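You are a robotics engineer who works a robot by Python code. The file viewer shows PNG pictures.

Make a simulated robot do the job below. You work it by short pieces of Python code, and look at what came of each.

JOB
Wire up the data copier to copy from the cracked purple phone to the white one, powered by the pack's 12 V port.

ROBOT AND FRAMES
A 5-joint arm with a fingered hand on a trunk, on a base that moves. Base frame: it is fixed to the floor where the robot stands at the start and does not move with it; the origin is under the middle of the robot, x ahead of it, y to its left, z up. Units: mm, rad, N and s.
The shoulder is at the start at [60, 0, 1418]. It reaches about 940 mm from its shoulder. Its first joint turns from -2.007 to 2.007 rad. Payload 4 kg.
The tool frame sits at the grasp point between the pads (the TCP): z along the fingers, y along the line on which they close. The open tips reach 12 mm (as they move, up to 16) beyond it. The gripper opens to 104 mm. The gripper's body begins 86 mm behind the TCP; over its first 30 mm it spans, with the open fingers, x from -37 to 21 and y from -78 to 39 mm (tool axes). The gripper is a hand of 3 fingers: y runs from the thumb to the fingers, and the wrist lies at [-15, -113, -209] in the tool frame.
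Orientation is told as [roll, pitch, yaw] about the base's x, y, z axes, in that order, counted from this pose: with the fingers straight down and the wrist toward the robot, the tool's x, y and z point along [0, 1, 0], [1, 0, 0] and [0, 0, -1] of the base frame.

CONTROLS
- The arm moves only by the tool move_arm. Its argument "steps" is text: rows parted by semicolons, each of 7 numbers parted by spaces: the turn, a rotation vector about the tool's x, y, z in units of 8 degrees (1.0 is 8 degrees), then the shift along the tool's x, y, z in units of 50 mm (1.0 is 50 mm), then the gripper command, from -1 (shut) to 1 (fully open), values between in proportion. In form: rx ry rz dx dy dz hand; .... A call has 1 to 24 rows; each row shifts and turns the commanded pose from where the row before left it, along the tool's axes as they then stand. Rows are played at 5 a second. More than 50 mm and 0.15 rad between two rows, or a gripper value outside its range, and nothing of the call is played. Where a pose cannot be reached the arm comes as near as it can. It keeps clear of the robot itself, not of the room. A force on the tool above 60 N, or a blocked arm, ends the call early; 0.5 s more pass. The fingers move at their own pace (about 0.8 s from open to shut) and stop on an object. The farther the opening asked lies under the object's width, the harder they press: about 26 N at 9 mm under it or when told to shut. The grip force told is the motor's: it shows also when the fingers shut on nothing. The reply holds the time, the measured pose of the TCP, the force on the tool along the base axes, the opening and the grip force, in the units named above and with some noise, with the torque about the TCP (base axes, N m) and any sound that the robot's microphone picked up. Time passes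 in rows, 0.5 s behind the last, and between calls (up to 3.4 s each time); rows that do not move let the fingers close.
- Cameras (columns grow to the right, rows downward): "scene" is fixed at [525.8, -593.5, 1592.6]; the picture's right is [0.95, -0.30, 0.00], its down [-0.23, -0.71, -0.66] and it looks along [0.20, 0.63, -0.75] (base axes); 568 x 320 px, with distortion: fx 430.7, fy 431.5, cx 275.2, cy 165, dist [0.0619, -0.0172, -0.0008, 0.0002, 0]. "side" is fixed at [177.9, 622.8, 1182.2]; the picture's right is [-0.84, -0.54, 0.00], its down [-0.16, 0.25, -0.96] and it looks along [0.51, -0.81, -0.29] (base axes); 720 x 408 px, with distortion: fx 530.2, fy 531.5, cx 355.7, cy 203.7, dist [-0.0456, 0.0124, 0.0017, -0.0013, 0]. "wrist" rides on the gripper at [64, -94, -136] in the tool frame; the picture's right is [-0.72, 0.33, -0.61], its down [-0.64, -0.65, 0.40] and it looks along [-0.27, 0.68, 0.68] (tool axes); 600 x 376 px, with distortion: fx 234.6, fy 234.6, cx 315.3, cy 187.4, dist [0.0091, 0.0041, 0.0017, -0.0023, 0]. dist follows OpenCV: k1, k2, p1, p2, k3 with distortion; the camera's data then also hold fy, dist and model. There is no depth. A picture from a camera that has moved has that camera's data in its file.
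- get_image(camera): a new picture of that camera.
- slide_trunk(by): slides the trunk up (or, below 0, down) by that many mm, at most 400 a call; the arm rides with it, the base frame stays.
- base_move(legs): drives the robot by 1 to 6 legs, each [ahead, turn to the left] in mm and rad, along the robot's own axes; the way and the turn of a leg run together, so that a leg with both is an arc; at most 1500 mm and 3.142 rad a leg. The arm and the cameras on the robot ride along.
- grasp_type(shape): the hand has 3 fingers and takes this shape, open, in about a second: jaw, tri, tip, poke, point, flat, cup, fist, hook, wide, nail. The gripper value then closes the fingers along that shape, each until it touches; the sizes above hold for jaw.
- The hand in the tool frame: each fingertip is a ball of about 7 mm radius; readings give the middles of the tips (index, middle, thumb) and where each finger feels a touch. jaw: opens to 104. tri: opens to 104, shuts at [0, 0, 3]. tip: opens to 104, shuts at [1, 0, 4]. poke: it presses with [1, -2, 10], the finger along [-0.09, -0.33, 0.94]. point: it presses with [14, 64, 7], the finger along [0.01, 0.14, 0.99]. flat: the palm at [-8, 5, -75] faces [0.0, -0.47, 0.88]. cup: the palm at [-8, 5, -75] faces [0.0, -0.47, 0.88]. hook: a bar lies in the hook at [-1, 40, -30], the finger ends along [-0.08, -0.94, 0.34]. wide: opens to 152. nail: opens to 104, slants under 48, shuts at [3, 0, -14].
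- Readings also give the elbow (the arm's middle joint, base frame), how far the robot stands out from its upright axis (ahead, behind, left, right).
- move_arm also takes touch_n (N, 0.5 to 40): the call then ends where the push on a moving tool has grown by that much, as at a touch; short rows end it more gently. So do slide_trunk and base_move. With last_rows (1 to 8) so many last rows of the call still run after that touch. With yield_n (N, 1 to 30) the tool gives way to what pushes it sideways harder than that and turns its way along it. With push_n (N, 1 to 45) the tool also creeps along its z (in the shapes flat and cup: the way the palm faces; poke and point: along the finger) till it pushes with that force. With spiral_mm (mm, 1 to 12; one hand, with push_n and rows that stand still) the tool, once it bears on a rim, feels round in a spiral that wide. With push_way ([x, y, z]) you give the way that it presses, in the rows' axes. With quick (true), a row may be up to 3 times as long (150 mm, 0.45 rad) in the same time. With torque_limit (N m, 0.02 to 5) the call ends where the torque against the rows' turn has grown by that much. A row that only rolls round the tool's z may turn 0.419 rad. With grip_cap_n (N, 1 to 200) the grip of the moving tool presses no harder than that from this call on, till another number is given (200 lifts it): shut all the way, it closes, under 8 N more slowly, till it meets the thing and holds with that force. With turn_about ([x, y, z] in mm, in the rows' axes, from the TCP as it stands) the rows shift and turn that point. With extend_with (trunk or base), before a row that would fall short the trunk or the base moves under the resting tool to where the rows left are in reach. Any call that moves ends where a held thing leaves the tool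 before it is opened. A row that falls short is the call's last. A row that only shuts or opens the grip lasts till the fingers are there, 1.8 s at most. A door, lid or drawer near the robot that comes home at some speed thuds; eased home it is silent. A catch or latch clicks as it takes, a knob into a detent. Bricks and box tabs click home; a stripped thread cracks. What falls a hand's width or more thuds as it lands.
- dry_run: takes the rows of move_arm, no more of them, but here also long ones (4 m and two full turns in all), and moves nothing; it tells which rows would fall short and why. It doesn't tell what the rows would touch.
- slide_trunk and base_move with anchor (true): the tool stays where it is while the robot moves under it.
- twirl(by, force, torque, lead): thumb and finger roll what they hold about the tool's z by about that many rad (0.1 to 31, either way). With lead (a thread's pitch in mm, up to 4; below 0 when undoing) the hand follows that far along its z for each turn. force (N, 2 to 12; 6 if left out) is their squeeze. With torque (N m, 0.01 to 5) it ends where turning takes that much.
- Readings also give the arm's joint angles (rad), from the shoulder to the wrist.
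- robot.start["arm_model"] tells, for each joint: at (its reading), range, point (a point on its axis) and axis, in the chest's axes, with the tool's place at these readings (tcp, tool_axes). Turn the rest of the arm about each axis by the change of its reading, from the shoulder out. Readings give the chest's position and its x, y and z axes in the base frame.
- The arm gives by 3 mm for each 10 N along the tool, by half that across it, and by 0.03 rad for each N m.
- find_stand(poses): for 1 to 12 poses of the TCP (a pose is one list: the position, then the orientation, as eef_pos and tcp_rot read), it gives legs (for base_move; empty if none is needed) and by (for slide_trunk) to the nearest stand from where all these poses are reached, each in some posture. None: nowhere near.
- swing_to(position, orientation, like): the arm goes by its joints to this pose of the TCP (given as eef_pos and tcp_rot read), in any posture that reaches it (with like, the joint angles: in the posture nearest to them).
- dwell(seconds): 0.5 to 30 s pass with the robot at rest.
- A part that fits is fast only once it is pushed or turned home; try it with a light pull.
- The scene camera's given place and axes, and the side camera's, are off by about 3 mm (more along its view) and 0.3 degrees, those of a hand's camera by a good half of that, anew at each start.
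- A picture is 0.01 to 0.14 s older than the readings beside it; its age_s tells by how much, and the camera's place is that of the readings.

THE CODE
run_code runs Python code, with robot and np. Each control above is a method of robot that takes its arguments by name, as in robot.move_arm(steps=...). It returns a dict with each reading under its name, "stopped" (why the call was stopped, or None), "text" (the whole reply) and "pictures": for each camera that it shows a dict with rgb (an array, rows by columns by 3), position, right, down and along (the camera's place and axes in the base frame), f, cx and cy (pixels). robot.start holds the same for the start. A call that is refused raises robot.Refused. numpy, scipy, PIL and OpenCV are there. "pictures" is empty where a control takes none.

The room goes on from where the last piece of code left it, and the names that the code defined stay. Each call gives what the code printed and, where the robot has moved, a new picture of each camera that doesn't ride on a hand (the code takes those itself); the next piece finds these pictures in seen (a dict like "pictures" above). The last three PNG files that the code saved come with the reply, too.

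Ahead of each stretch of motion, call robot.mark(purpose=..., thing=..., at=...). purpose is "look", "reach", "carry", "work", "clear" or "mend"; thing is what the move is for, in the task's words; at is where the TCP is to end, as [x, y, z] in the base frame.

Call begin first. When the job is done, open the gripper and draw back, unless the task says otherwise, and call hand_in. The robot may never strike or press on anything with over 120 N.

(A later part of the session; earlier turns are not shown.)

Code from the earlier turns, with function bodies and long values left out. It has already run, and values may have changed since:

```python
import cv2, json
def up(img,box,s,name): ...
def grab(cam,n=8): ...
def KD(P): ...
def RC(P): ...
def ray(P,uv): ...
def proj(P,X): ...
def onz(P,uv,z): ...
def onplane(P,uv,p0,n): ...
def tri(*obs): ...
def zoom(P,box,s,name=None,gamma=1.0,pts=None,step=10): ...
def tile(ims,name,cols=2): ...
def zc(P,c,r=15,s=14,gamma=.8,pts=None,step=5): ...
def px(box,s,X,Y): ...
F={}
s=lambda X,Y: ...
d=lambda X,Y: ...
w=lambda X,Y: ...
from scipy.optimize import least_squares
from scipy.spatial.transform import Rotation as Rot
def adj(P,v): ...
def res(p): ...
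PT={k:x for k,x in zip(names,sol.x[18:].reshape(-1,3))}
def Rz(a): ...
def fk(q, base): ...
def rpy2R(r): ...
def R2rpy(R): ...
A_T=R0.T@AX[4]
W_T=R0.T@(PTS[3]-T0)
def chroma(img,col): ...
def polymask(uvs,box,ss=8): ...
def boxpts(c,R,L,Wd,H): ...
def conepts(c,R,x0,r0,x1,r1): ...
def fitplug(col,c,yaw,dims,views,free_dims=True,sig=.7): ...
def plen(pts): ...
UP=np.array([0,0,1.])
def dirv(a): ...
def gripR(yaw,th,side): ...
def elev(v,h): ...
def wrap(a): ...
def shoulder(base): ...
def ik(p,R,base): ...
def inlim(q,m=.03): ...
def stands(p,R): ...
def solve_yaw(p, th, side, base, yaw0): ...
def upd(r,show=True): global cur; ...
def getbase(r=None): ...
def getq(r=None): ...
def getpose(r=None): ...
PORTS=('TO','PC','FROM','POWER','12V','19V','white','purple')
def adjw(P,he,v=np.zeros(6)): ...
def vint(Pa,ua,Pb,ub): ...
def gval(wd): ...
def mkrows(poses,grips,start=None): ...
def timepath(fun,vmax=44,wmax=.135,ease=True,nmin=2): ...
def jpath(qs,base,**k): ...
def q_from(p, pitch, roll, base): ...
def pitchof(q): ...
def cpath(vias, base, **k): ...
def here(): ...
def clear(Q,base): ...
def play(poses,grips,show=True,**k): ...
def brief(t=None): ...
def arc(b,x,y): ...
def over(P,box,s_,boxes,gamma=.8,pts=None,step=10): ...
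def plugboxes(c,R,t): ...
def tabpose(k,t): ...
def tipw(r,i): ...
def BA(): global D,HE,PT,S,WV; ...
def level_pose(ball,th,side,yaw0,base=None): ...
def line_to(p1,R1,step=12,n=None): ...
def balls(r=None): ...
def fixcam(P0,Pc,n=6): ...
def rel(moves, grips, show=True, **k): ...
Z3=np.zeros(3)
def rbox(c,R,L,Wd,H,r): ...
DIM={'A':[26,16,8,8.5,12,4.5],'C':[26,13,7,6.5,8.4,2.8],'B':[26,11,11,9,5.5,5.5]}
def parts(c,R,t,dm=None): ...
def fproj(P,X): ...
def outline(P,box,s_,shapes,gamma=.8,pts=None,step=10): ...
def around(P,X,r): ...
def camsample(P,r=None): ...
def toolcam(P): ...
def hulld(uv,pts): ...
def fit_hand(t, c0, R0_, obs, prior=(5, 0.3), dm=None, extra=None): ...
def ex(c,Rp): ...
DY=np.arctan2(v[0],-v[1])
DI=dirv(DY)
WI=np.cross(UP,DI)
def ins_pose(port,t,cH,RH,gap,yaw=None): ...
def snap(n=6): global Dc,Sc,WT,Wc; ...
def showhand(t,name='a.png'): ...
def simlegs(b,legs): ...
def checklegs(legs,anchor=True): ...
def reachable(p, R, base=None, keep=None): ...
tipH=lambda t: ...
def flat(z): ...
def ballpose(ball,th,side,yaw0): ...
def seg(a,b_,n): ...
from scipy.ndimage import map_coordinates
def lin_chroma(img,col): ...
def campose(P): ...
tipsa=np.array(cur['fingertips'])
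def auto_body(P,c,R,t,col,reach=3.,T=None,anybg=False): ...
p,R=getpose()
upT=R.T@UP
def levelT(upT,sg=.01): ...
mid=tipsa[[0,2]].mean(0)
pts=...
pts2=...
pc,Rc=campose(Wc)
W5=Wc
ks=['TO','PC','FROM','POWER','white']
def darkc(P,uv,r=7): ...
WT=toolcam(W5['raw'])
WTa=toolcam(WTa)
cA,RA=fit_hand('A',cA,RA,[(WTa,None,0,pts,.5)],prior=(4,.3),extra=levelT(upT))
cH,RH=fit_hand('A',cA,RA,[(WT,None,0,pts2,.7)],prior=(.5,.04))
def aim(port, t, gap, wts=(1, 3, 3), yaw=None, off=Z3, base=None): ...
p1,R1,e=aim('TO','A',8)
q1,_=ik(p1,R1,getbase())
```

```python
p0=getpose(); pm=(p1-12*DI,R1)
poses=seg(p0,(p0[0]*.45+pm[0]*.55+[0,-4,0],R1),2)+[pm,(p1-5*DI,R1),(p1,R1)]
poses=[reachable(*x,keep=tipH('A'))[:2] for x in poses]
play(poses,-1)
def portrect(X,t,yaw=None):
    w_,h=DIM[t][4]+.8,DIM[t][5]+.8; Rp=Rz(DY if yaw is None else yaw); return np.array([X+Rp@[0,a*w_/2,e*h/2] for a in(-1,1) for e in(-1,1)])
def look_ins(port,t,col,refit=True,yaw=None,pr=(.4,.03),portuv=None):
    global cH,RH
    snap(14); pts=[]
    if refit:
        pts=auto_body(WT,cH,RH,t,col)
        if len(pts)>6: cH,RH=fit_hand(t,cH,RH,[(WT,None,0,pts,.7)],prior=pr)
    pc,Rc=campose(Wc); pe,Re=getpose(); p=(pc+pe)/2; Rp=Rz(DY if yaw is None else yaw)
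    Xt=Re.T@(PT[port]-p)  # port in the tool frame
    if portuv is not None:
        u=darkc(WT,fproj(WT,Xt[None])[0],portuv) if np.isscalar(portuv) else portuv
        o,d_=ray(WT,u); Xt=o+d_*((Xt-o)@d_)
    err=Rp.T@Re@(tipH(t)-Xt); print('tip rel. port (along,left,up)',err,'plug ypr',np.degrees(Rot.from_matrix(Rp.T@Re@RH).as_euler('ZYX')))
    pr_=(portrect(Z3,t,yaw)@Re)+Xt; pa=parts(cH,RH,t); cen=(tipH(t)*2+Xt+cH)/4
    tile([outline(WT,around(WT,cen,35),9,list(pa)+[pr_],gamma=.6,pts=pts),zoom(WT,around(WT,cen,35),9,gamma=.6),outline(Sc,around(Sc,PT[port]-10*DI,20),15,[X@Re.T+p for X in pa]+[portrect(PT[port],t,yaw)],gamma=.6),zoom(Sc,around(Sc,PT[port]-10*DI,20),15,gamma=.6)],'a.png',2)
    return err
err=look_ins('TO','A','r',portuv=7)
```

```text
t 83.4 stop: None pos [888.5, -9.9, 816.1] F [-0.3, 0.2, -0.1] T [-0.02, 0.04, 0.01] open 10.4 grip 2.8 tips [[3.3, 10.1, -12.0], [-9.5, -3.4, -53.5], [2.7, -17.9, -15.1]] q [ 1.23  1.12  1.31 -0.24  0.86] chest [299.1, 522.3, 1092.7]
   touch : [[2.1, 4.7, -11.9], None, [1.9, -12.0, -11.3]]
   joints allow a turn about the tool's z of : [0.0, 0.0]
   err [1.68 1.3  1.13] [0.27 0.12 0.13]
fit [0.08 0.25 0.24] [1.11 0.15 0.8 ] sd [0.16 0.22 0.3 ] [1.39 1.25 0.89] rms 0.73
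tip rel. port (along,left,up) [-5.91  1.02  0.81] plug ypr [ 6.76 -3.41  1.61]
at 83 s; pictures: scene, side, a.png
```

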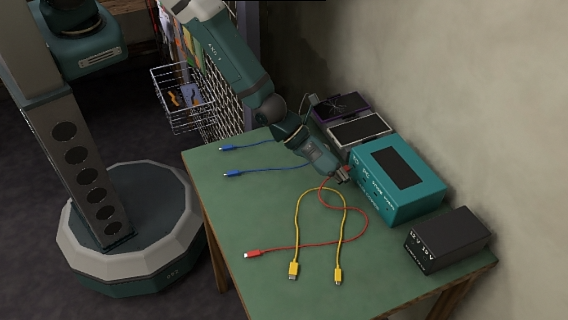

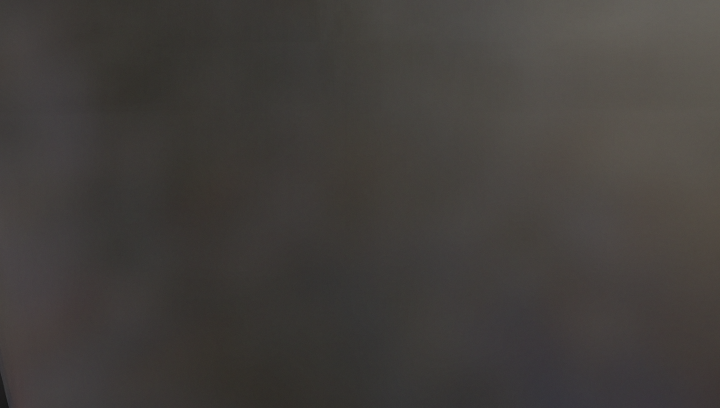

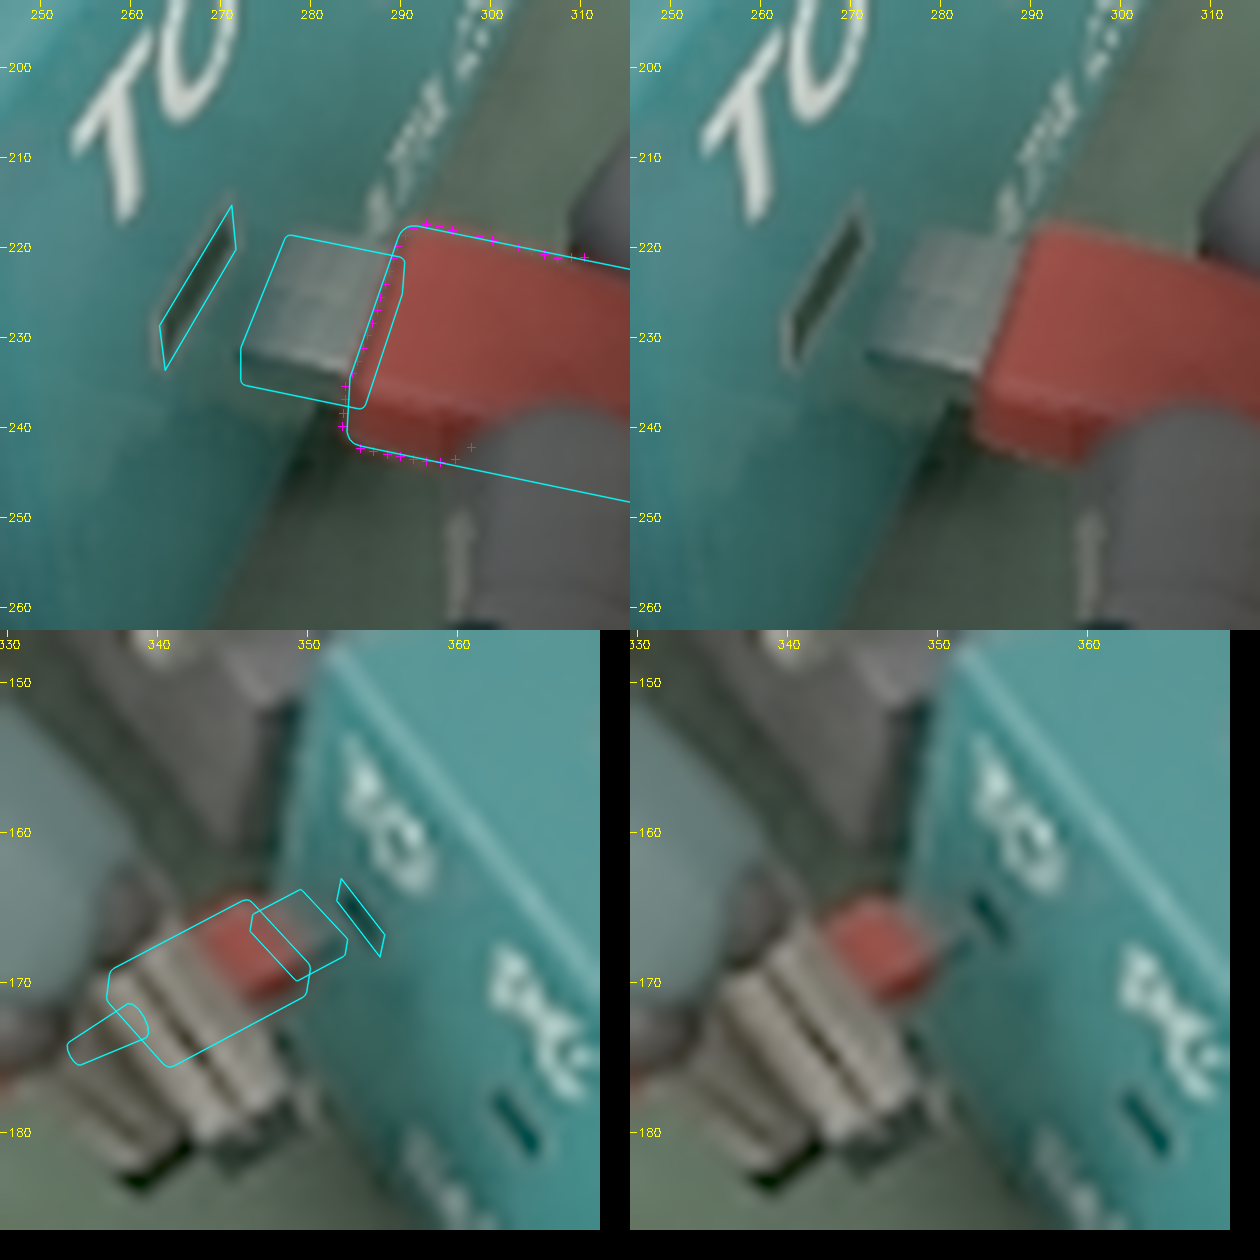

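```python
robot.mark(purpose='work',thing='red cable, A plug into TO',at=(getpose()[0]+15*DI).round().tolist())
pstart=getpose()[0]
rel([3*DI-1.0*WI-.8*UP]+[1.0*DI]*8,-1,touch_n=2.0)
print((getpose()[0]-pstart)@Rz(DY))
err=look_ins('TO','A','r')
```

```text
t 85.7 stop: stopped in row 9: the force on the tool changed by as much as was asked; the commanded pose now lies on the row's line, as far along as the tool got pos [896.9, -9.9, 816.1] F [0.4, 0.0, -0.1] T [0.04, 0.0, -0.05] open 10.4 grip 3.2 tips [[3.3, 10.1, -12.0], [-9.5, -3.4, -53.5], [2.1, -18.1, -15.3]] q [ 1.22  1.14  1.27 -0.23  0.87] chest [299.1, 522.3, 1092.7]
   touch : [[2.4, 5.6, -12.2], None, [1.4, -11.2, -11.6]]
   joints allow a turn about the tool's z of : [0.0, 0.0]
   stopped in row 9 : the force on the tool changed by as much as was asked; the commanded pose now lies on the row's line, as far along as the tool got
[ 8.35 -0.94  0.  ]
fit [-0.54 -0.03  0.  ] [ 1.85  0.63 -0.06] sd [0.15 0.21 0.3 ] [1.32 1.14 0.89] rms 0.7
tip rel. port (along,left,up) [ 1.43  0.54 -0.36] plug ypr [ 7.15 -2.93  3.37]
at 86 s; pictures: scene, side, a.png
```

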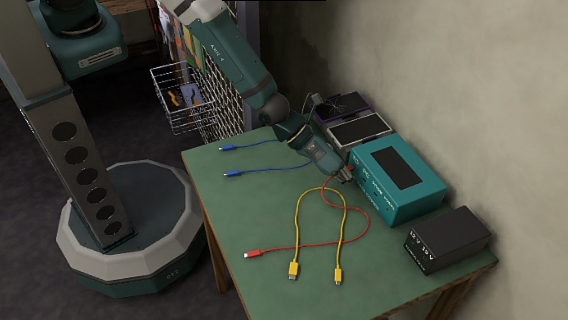

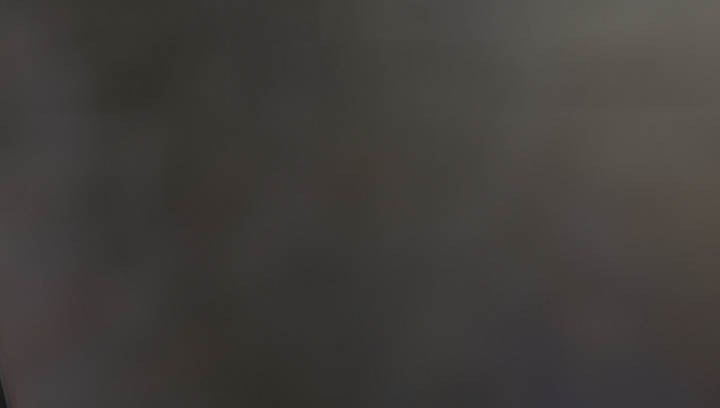

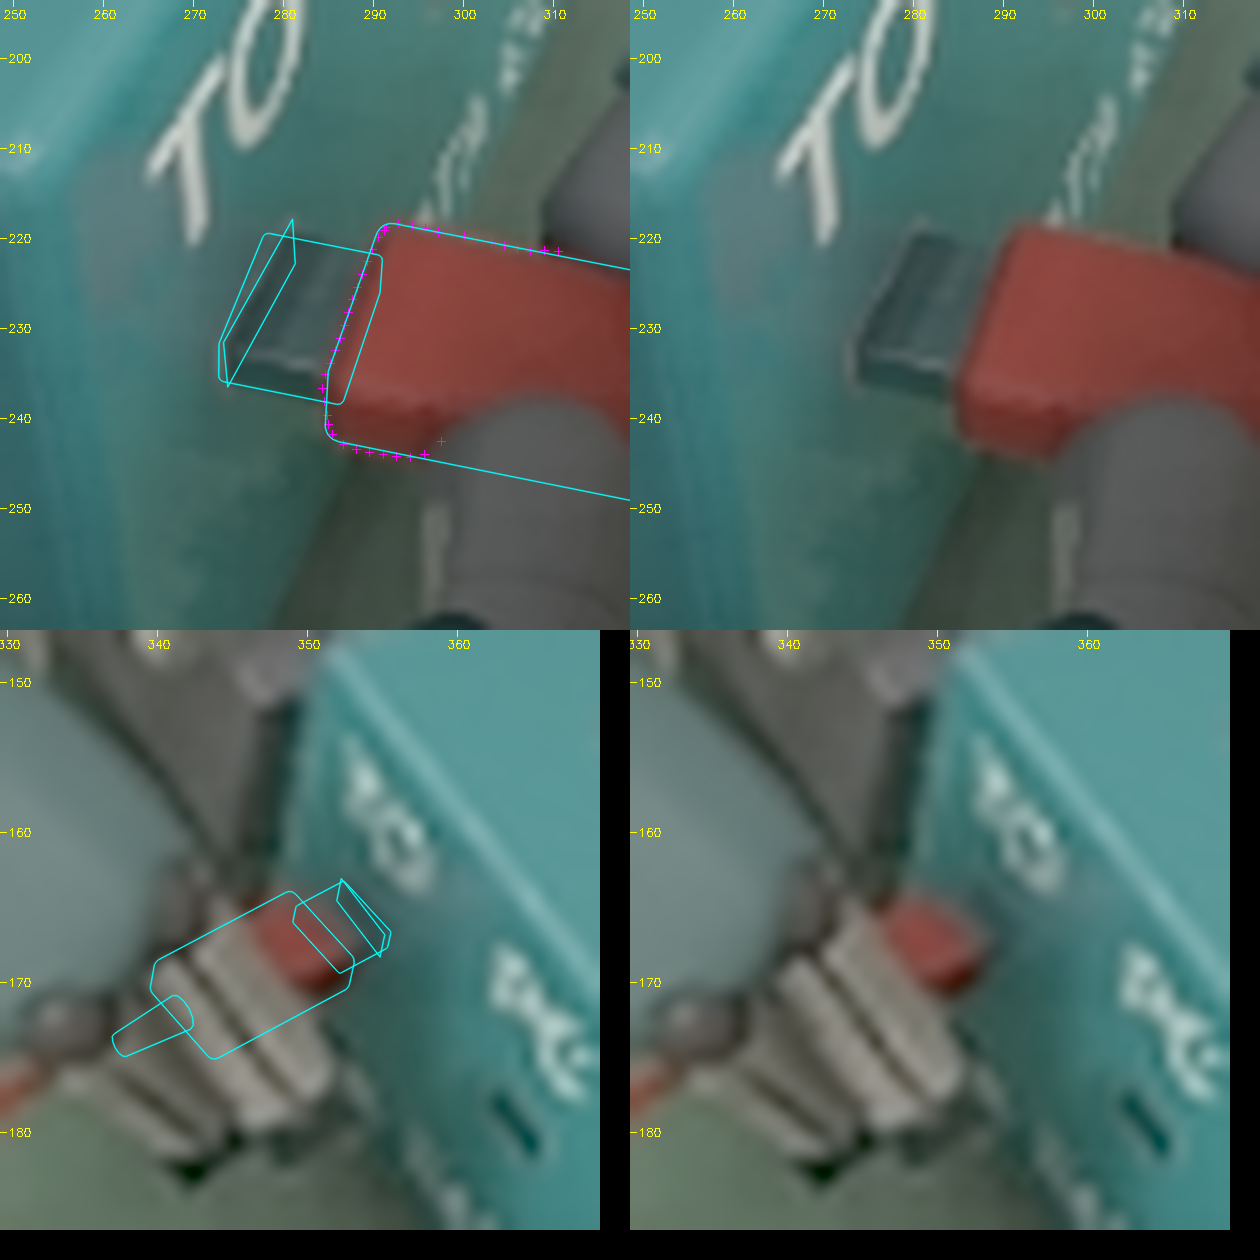

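```python
rel([Z3]*6,-1,push_n=5,push_way=DI,grip_cap_n=12)
print((getpose()[0]-pstart)@Rz(DY))
err=look_ins('TO','A','r',pr=(1,.06))
```

```text
t 87.1 stop: None pos [897.2, -8.6, 815.1] F [-4.7, 1.6, -0.1] T [-0.03, -0.05, 0.06] open 8.0 grip 12.1 tips [[3.3, 10.1, -12.0], [-9.6, -2.5, -58.7], [2.6, -16.8, -13.8]] q [ 1.22  1.14  1.27 -0.23  0.87] chest [298.5, 522.5, 1092.7]
   mean force : [-4.3, 1.85, -0.14]
   touch : [[-0.2, 5.5, -9.1], None, [1.9, -12.0, -9.2]]
   joints allow a turn about the tool's z of : [0.0, 0.0]
[ 8.79  0.32 -1.  ]
fit [-0.41  1.16  0.49] [ 1.93 -1.25 -0.8 ] sd [0.28 0.41 0.61] [1.72 1.48 1.17] rms 0.55
tip rel. port (along,left,up) [ 2.21 -0.07 -0.59] plug ypr [ 6.43 -4.19  5.46]
at 87 s; pictures: scene, side, a.png
```

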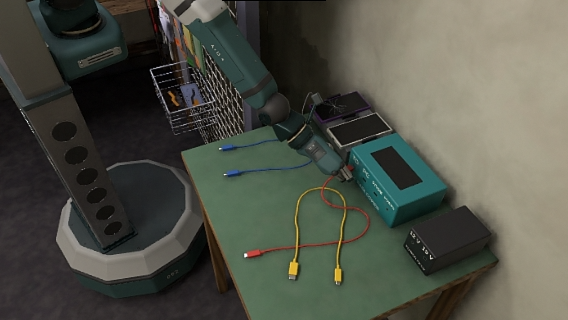

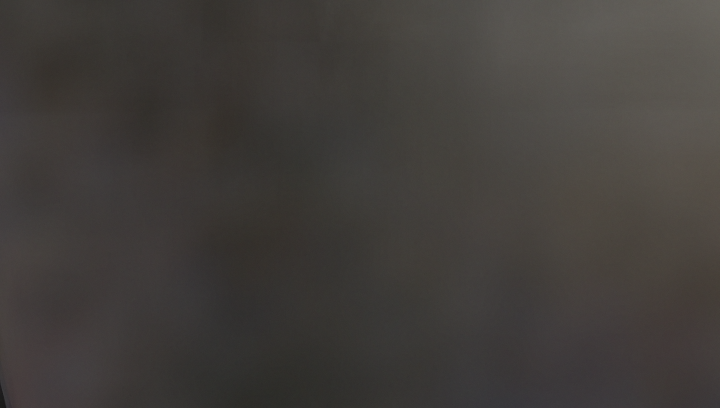

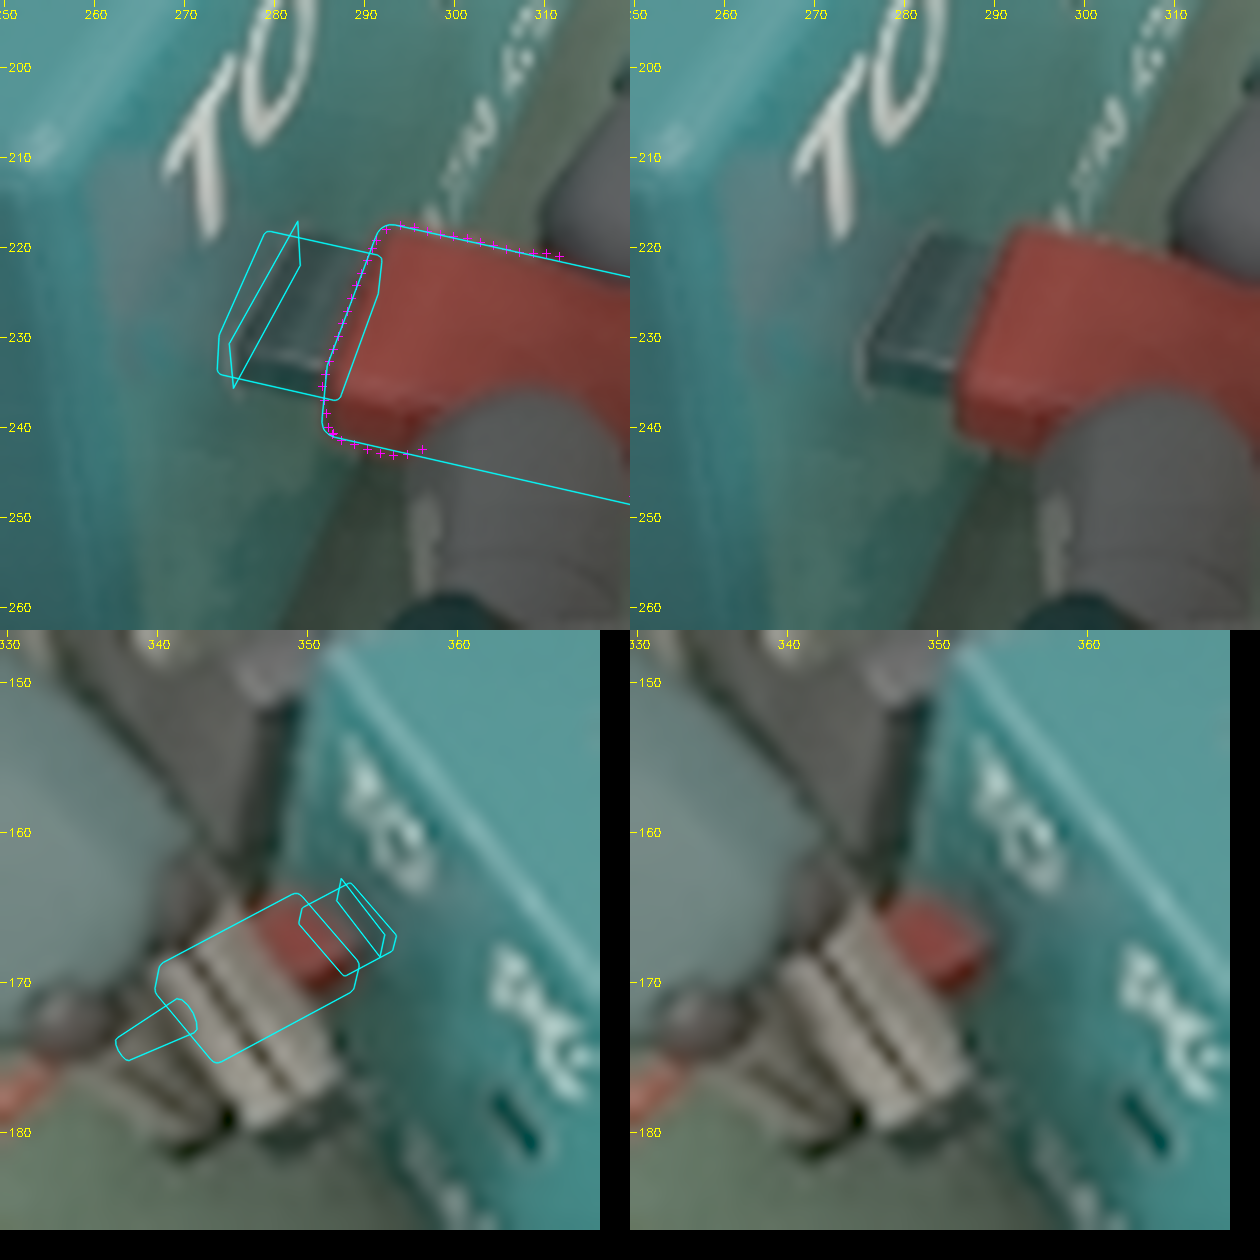

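```python
rel([.6*WI]*3+[Z3]*4,-1,push_n=8,push_way=DI,grip_cap_n=16)
print((getpose()[0]-pstart)@Rz(DY), np.array(cur['mean force'])@Rz(DY))
err=look_ins('TO','A','r',pr=(1,.06))
```

```text
t 88.7 stop: None pos [899.2, -7.3, 814.9] F [-7.7, -1.2, -0.4] T [0.06, -0.08, 0.07] open 7.9 grip 16.2 tips [[3.7, 11.1, -12.5], [-9.6, -2.5, -58.7], [2.9, -15.9, -13.7]] q [ 1.21  1.14  1.27 -0.23  0.87] chest [299.0, 521.6, 1091.4]
   mean force : [-6.3, 0.24, -0.31]
   touch : [[1.1, 5.8, -10.2], None, [1.1, -10.6, -8.5]]
   joints allow a turn about the tool's z of : [0.0, 0.0]
[10.92  1.39 -1.2 ] [-6.23  0.94 -0.31]
fit [-0.05  0.69 -0.1 ] [0.5  0.34 0.03] sd [0.28 0.41 0.61] [1.71 1.53 1.2 ] rms 0.58
tip rel. port (along,left,up) [ 4.02  0.41 -1.16] plug ypr [ 6.32 -3.92  6.07]
at 89 s; pictures: scene, side, a.png
```

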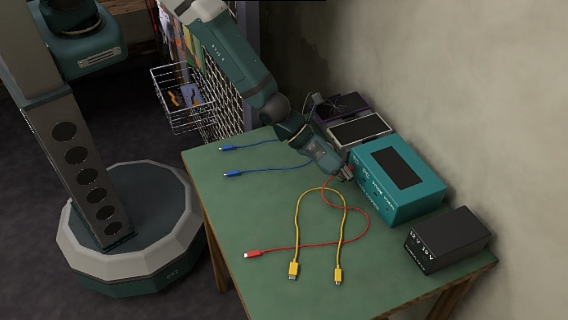

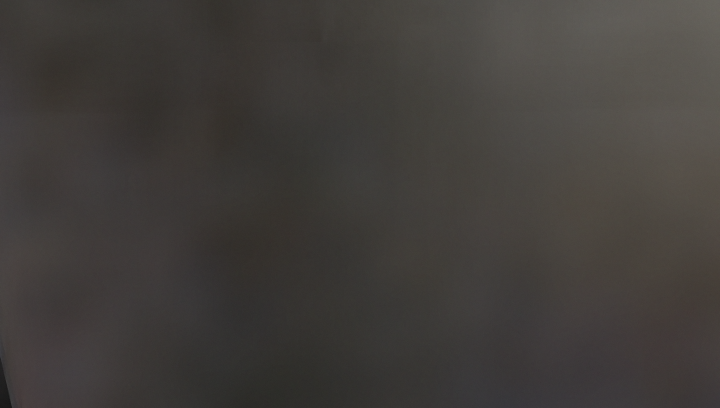

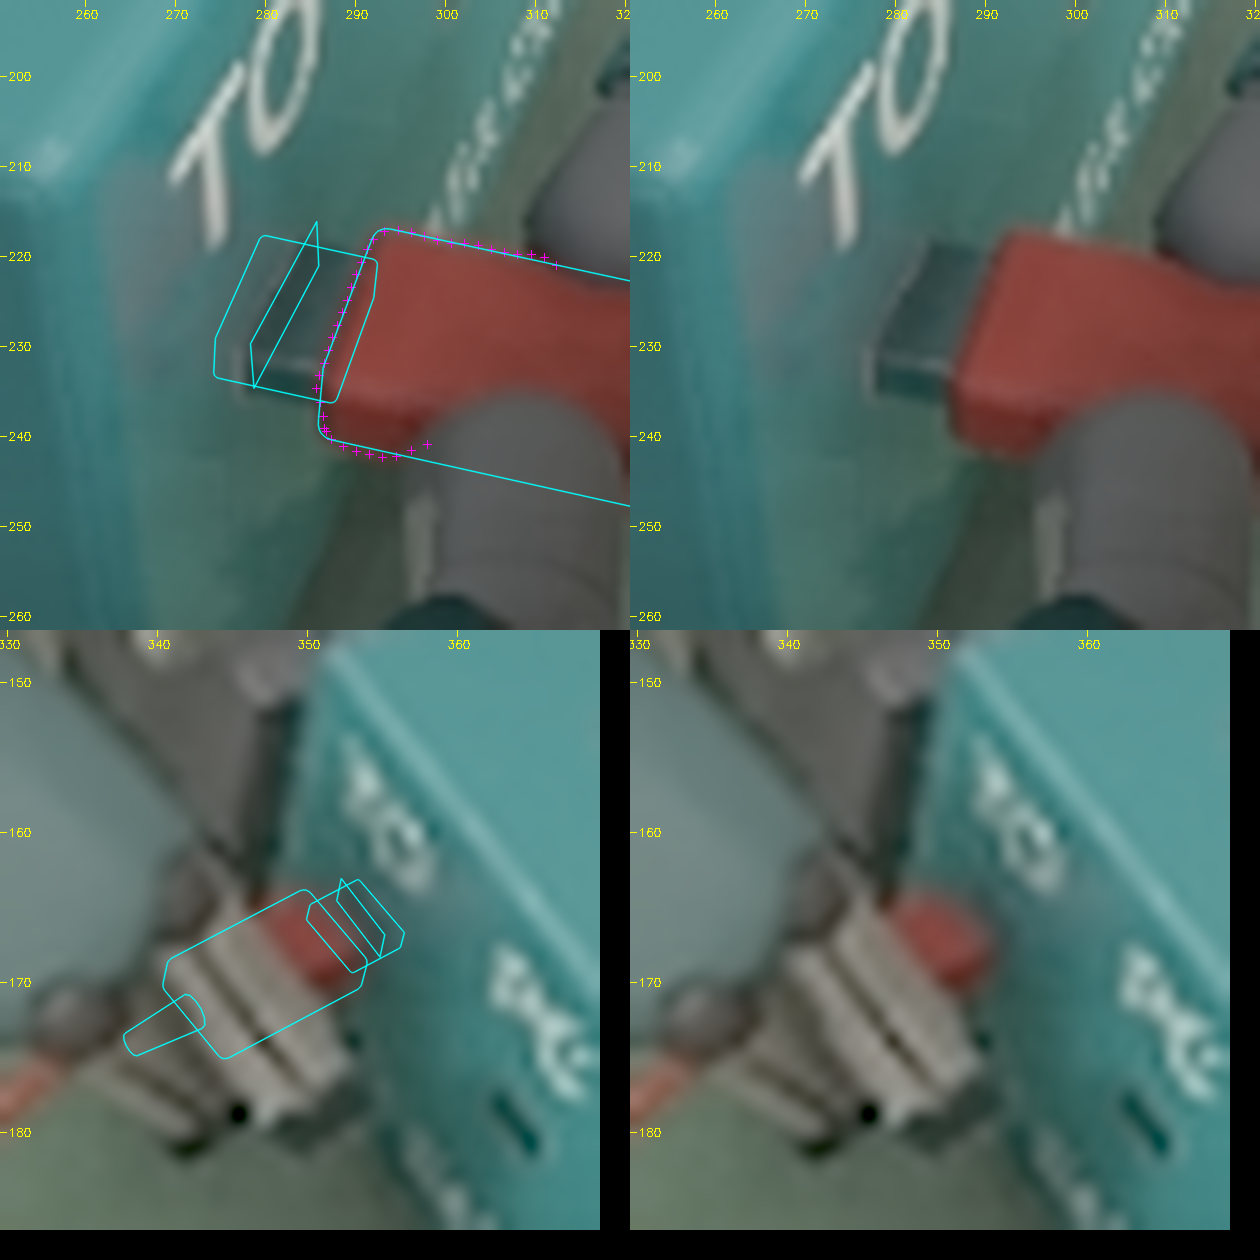

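```python
rel([.3*WI]*2+[Z3]*6,-1,push_n=13,push_way=DI,grip_cap_n=22)
print((getpose()[0]-pstart)@Rz(DY), np.array(cur['mean force'])@Rz(DY))
err=look_ins('TO','A','r',pr=(1,.06))
```

```text
t 89.6 stop: None pos [899.1, -9.0, 816.1] F [-12.8, 0.4, 0.3] T [0.11, -0.08, 0.12] open 7.9 grip 22.5 tips [[3.7, 11.1, -12.5], [-9.6, -2.5, -58.7], [1.4, -16.1, -13.7]] q [ 1.21  1.14  1.27 -0.22  0.87] chest [298.6, 521.6, 1091.4]
   touch : [[1.1, 5.5, -10.1], None, [2.1, -11.0, -7.9]]
   out of reach, approached as far as the arm can : row 3 (row 3: the arm can't take that pose from this posture; short by 0.0 mm and 0.0 rad)
   joints allow a turn about the tool's z of : [0.0, 0.0]
Traceback (most recent call last):
  File "code48", line 3, in <module>
    print((getpose()[0]-pstart)@Rz(DY), np.array(cur['mean force'])@Rz(DY))
                                                 ~~~^^^^^^^^^^^^^^
KeyError: 'mean force'
at 90 s; pictures: scene, side
```

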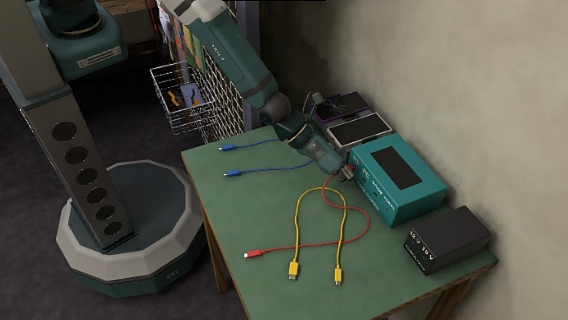

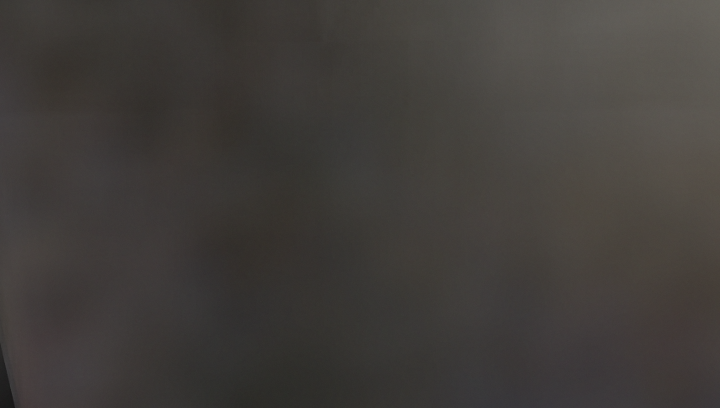

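```python
print(cur['text'][-600:])
err=look_ins('TO','A','r',pr=(1,.06))
zoom(WT,(262,205,312,250),24,'b.png',.5,step=2);
```

```text
-13.7]]
touch: [[1.1, 5.5, -10.1], -, [2.1, -11.0, -7.9]]
joint angles: [1.211, 1.141, 0.0, 1.267, 0.0, -0.22, 0.871]
elbow: [573.7, 303.0, 1198.4]
out of reach, approached as far as the arm can: row 3 (row 3: the arm can't take that pose from this posture; short by 0.0 mm and 0.0 rad)
joints allow a turn about the tool's z of: [0.0, 0.0]
trunk travel left (down, up): [-605.0, 385.0]
robot x, y, heading: [297.3, 526.0, 0.374]
stands out: [380.0, 286.0, 326.0, 758.0]
chest position: [298.6, 521.6, 1091.4]
chest axes: [[0.9309, 0.3654, 0.001], [-0.3654, 0.9309, -0.0002], [-0.001, -0.0001, 1.0]]
fit [-0.44  0.4  -0.03] [1.82 0.63 0.63] sd [0.28 0.42 0.62] [1.61 1.4  1.18] rms 0.8
tip rel. port (along,left,up) [ 3.89 -0.69 -0.9 ] plug ypr [ 7.03 -3.44  7.89]
at 90 s; pictures: a.png, b.png
```

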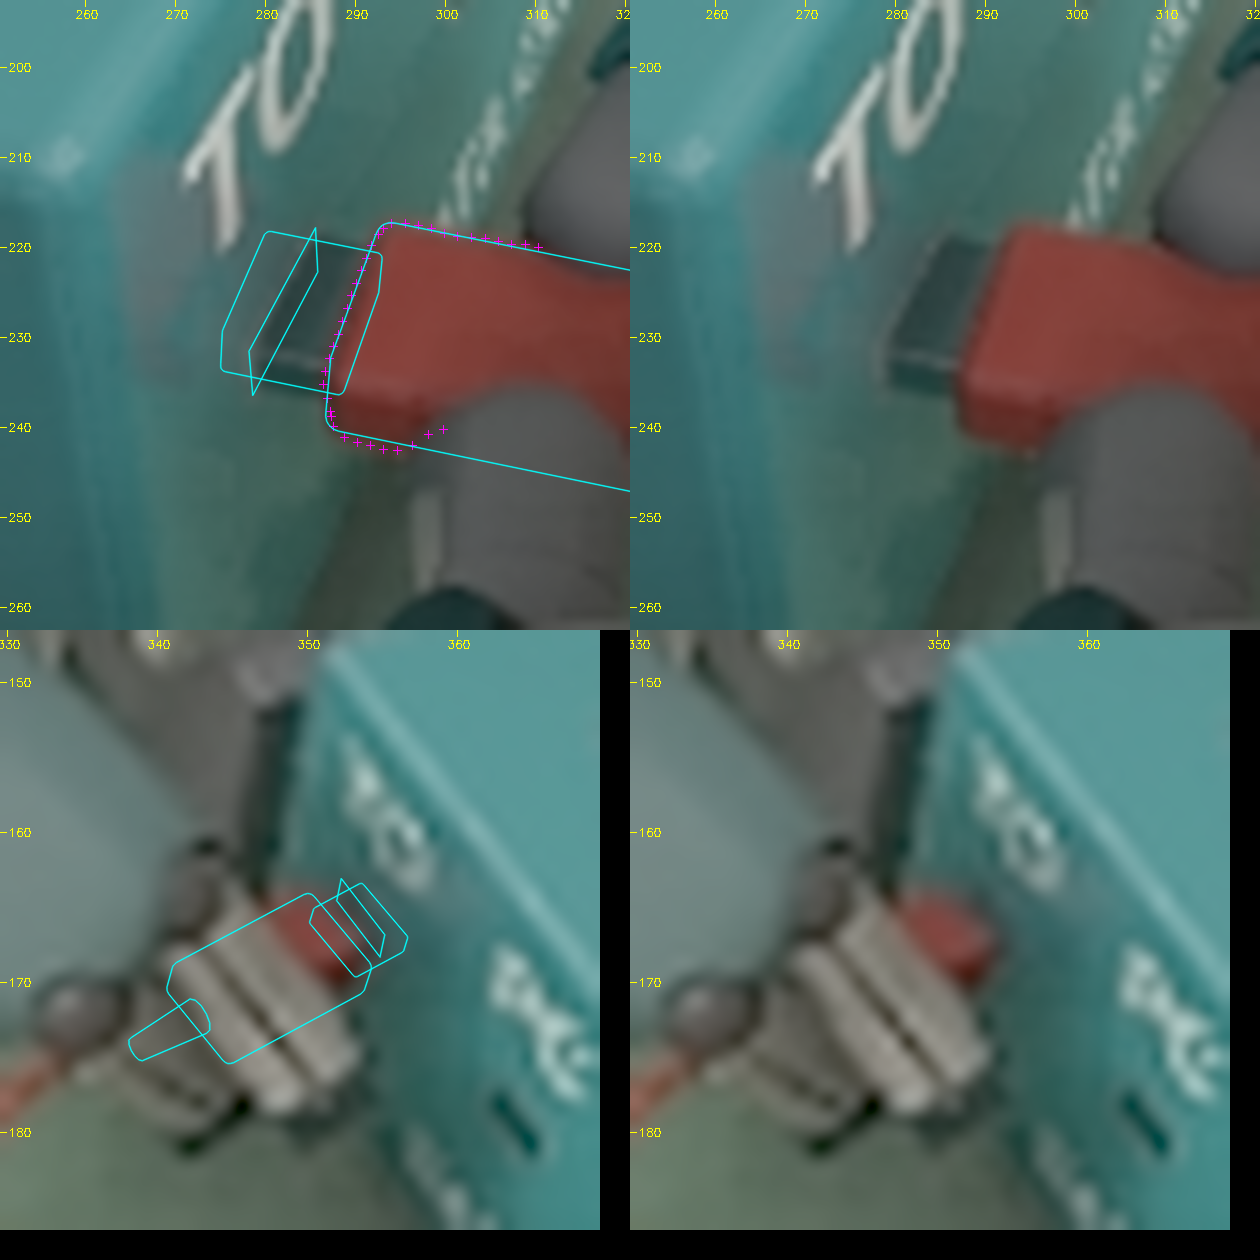

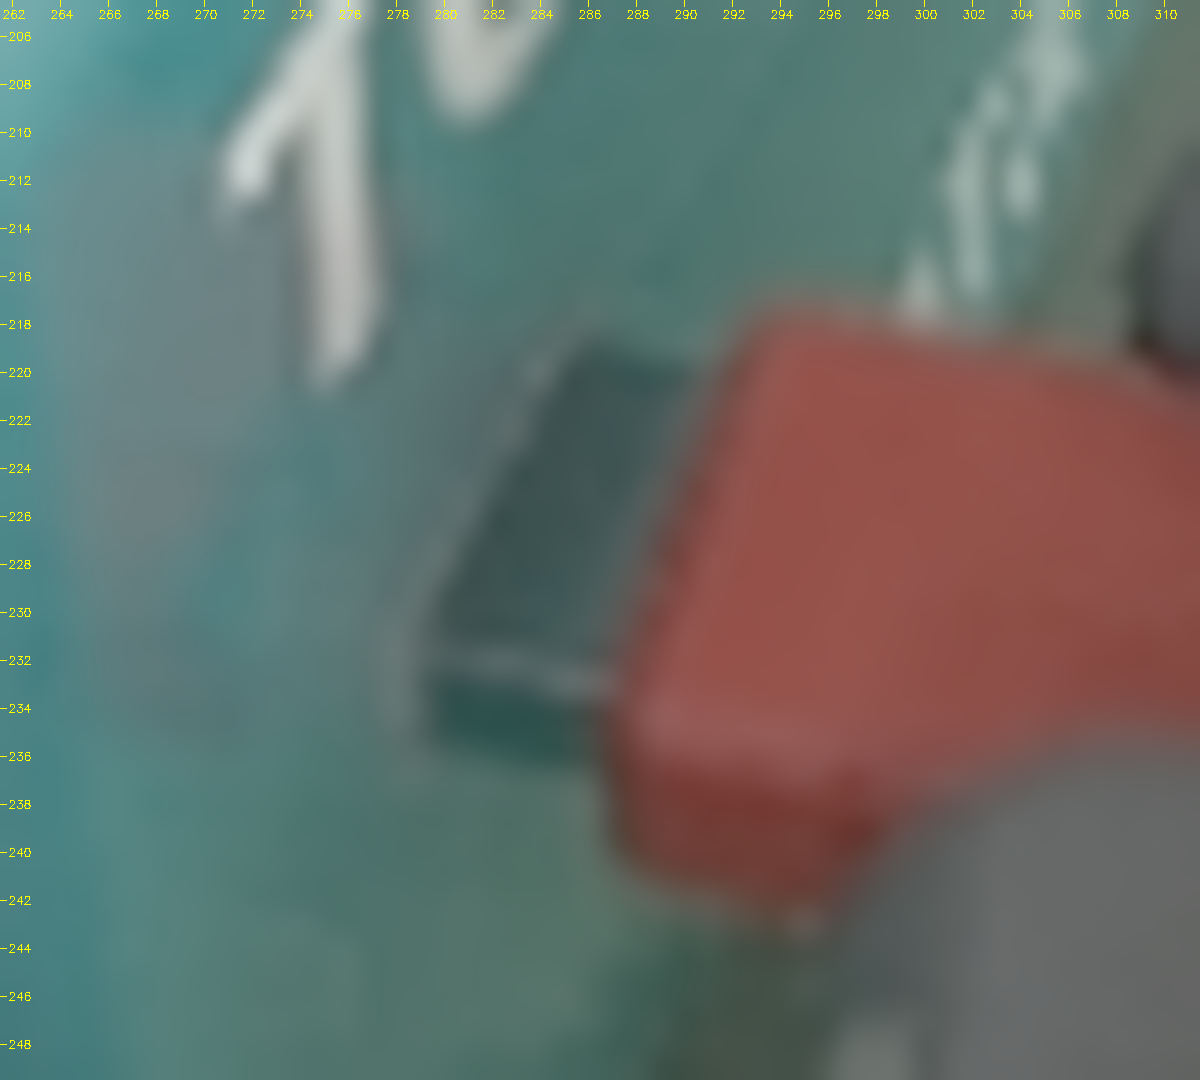

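```python
def relrows(moves,grips):
    R=getpose()[1]; rows=[]
    if np.isscalar(grips): grips=[grips]*len(moves)
    for m,g in zip(moves,grips):
        m=np.r_[m,np.zeros(6-len(m))]; rv=R.T@m[3:]
        rows.append(' '.join('%.4f'%v for v in [*(rv/np.radians(8)),*(R.T@m[:3]/50),g])); R=R@Rot.from_rotvec(rv).as_matrix()
    return '; '.join(rows)
for a in np.arange(-3,3.1,.25):
    r=robot.dry_run(steps=relrows([[0,0,0,0,0,np.radians(a)]],-1)); print(a,r['text'].split('\n')[0][:130])
print(robot.dry_run(steps=relrows([Z3],-1))['text'],tipw(cur,0),tipw(cur,2))
```

```text
-3.0 would fall short: row 1 (row 1: the arm can't take that pose from this posture; short by 1.0 mm and 0.07 rad; no clear posture rea
-2.75 would fall short: row 1 (row 1: the arm can't take that pose from this posture; short by 1.0 mm and 0.052 rad; no clear posture re
-2.5 would fall short: row 1 (row 1: the arm can't take that pose from this posture; short by 1.0 mm and 0.052 rad; no clear posture re
-2.25 every row is in reach
-2.0 every row is in reach
-1.75 every row is in reach
-1.5 every row is in reach
-1.25 every row is in reach
-1.0 every row is in reach
-0.75 every row is in reach
-0.5 every row is in reach
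-0.25 every row is in reach
0.0 every row is in reach
0.25 every row is in reach
0.5 every row is in reach
0.75 every row is in reach
1.0 every row is in reach
1.25 every row is in reach
1.5 every row is in reach
1.75 every row is in reach
2.0 every row is in reach
2.25 every row is in reach
2.5 every row is in reach
2.75 every row is in reach
3.0 every row is in reach
every row is in reach
fingertips at the last pose, as now bent (base frame): [[900.0, -18.0, 828.0], [859.0, -6.0, 856.0], [895.0, 8.0, 826.0]] [894.92 -19.54 828.93] [890.41   7.3  826.47]
at 90 s; pictures: scene, side
```

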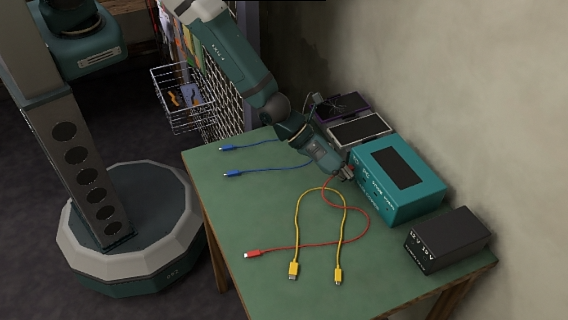

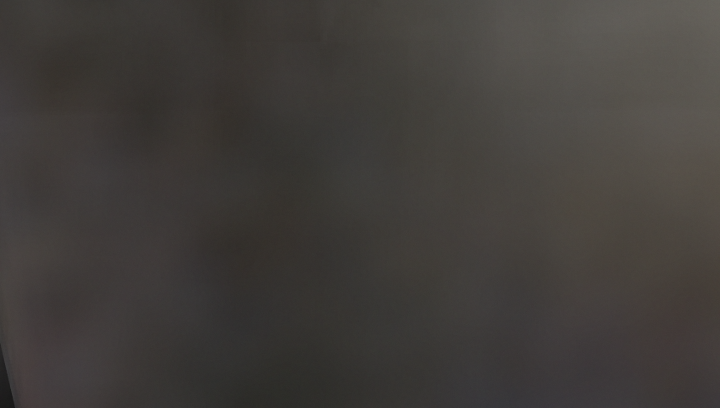

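```python
def mf(): return np.array(cur.get('mean force',cur['contact_force']))@Rz(DY)
rel([[0,0,0,0,0,np.radians(1.2)],Z3]+[.9*WI+.3*UP]*4+[Z3]*3,-1,push_n=4,push_way=DI,grip_cap_n=7)
print((getpose()[0]-pstart)@Rz(DY), mf())
err=look_ins('TO','A','r',pr=(1,.08))
```

```text
t 91.9 stop: None pos [898.5, -5.1, 818.0] F [-2.9, -1.2, 0.4] T [0.02, -0.02, 0.01] open 8.5 grip 7.0 tips [[2.7, 9.3, -12.4], [-8.7, -3.3, -56.3], [3.9, -16.5, -13.9]] q [ 1.21  1.13  1.29 -0.24  0.86] chest [299.4, 521.6, 1091.5]
   mean force : [-1.73, -1.58, -0.4]
   touch : [[1.3, 5.8, -10.4], None, [2.1, -12.5, -11.0]]
   joints allow a turn about the tool's z of : [0.0, 0.0]
[10.47  3.65  1.9 ] [-1.9  -1.38 -0.4 ]
fit [-0.12 -0.09  0.71] [ 0.41  0.47 -7.82] sd [0.28 0.44 0.64] [1.82 1.52 1.43] rms 0.51
tip rel. port (along,left,up) [ 4.14 -0.03  0.18] plug ypr [-0.19 -1.6   7.98]
at 92 s; pictures: scene, side, a.png
```

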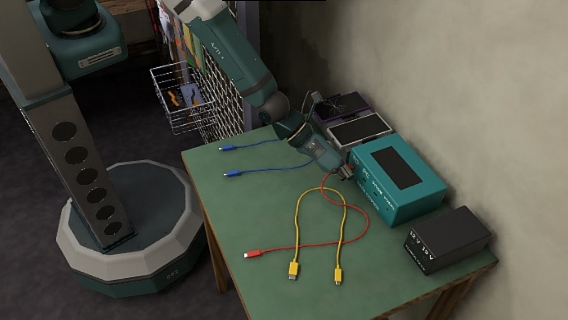

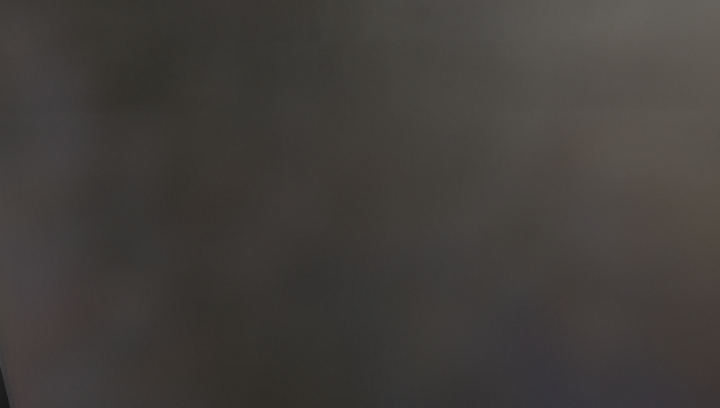

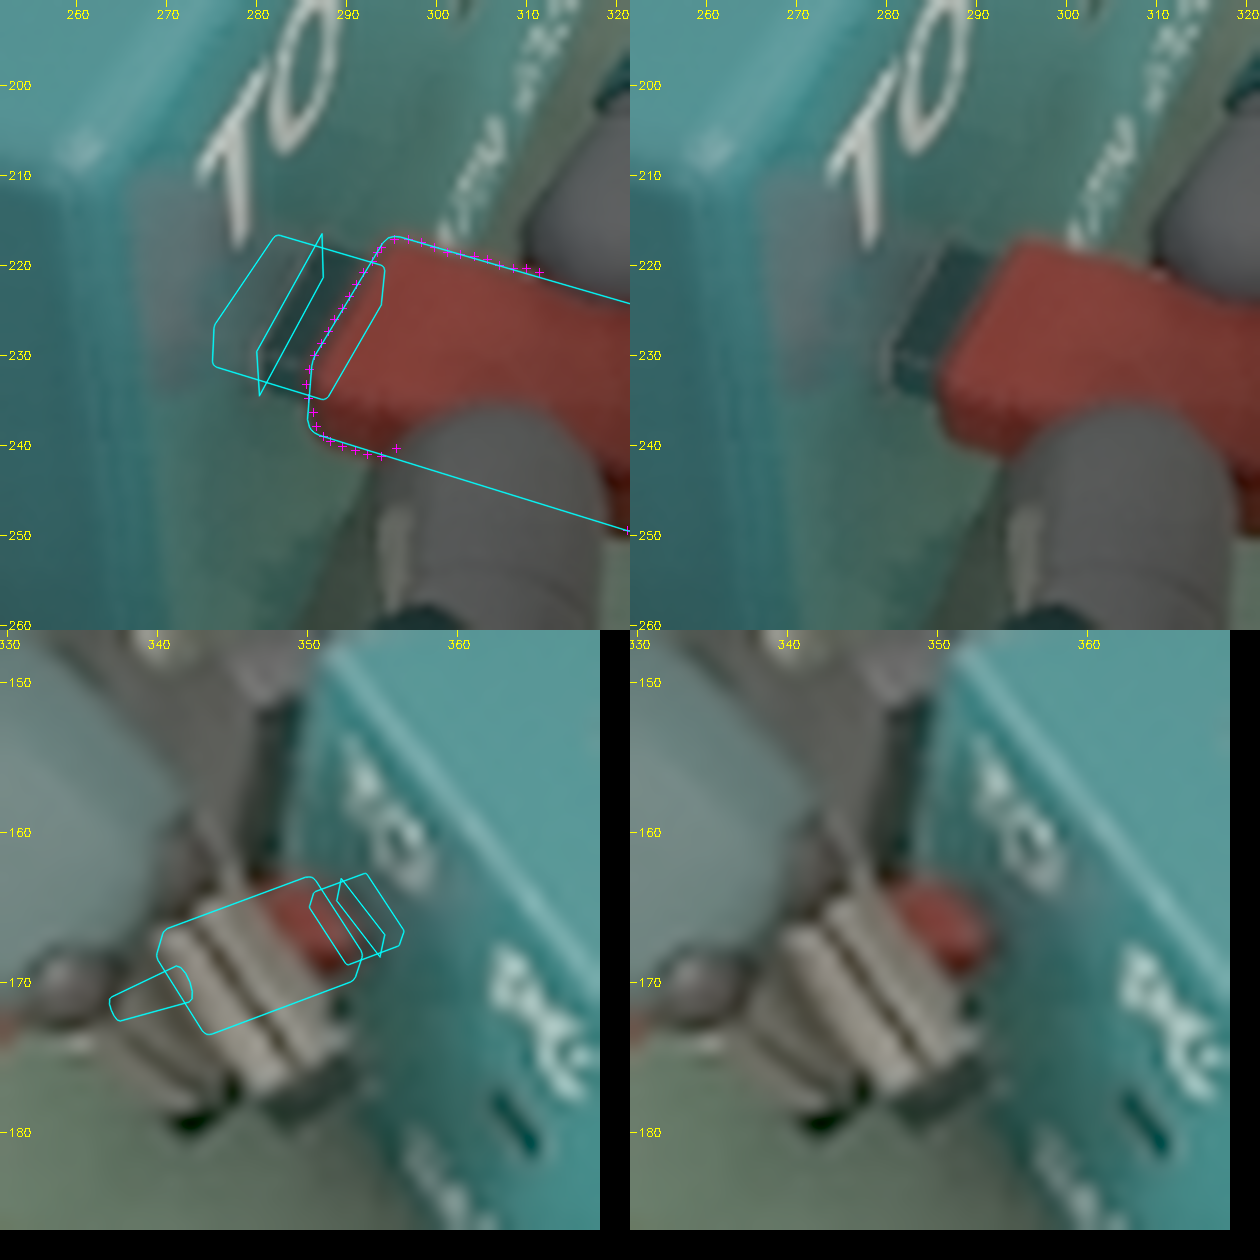

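```python
rel([[*(-.3*WI),0,0,np.radians(.4)]]+[Z3]*7,-1,push_n=12,push_way=DI,grip_cap_n=18)
print((getpose()[0]-pstart)@Rz(DY), mf())
err=look_ins('TO','A','r',pr=(1,.05))
```

```text
t 93.8 stop: None pos [901.9, -4.7, 815.8] F [-9.3, -1.4, -0.8] T [0.07, -0.14, -0.03] open 8.7 grip 17.7 tips [[5.1, 10.6, -13.8], [-9.5, -1.5, -58.2], [3.3, -15.1, -14.6]] q [ 1.21  1.14  1.27 -0.23  0.86] chest [298.9, 521.4, 1091.4]
   mean force : [-9.7, -2.78, -0.68]
   touch : [[3.1, 7.5, -11.0], None, [1.7, -10.6, -11.8]]
   joints allow a turn about the tool's z of : [0.0, 0.0]
[13.9   3.67 -0.3 ] [-9.95 -1.68 -0.68]
fit [-0.92  1.13 -1.26] [-1.18  1.18  1.17] sd [0.29 0.49 0.71] [1.77 1.48 1.29] rms 0.44
tip rel. port (along,left,up) [ 5.88 -0.25 -0.75] plug ypr [ 1.35 -0.64  6.95]
at 94 s; pictures: scene, side, a.png
```

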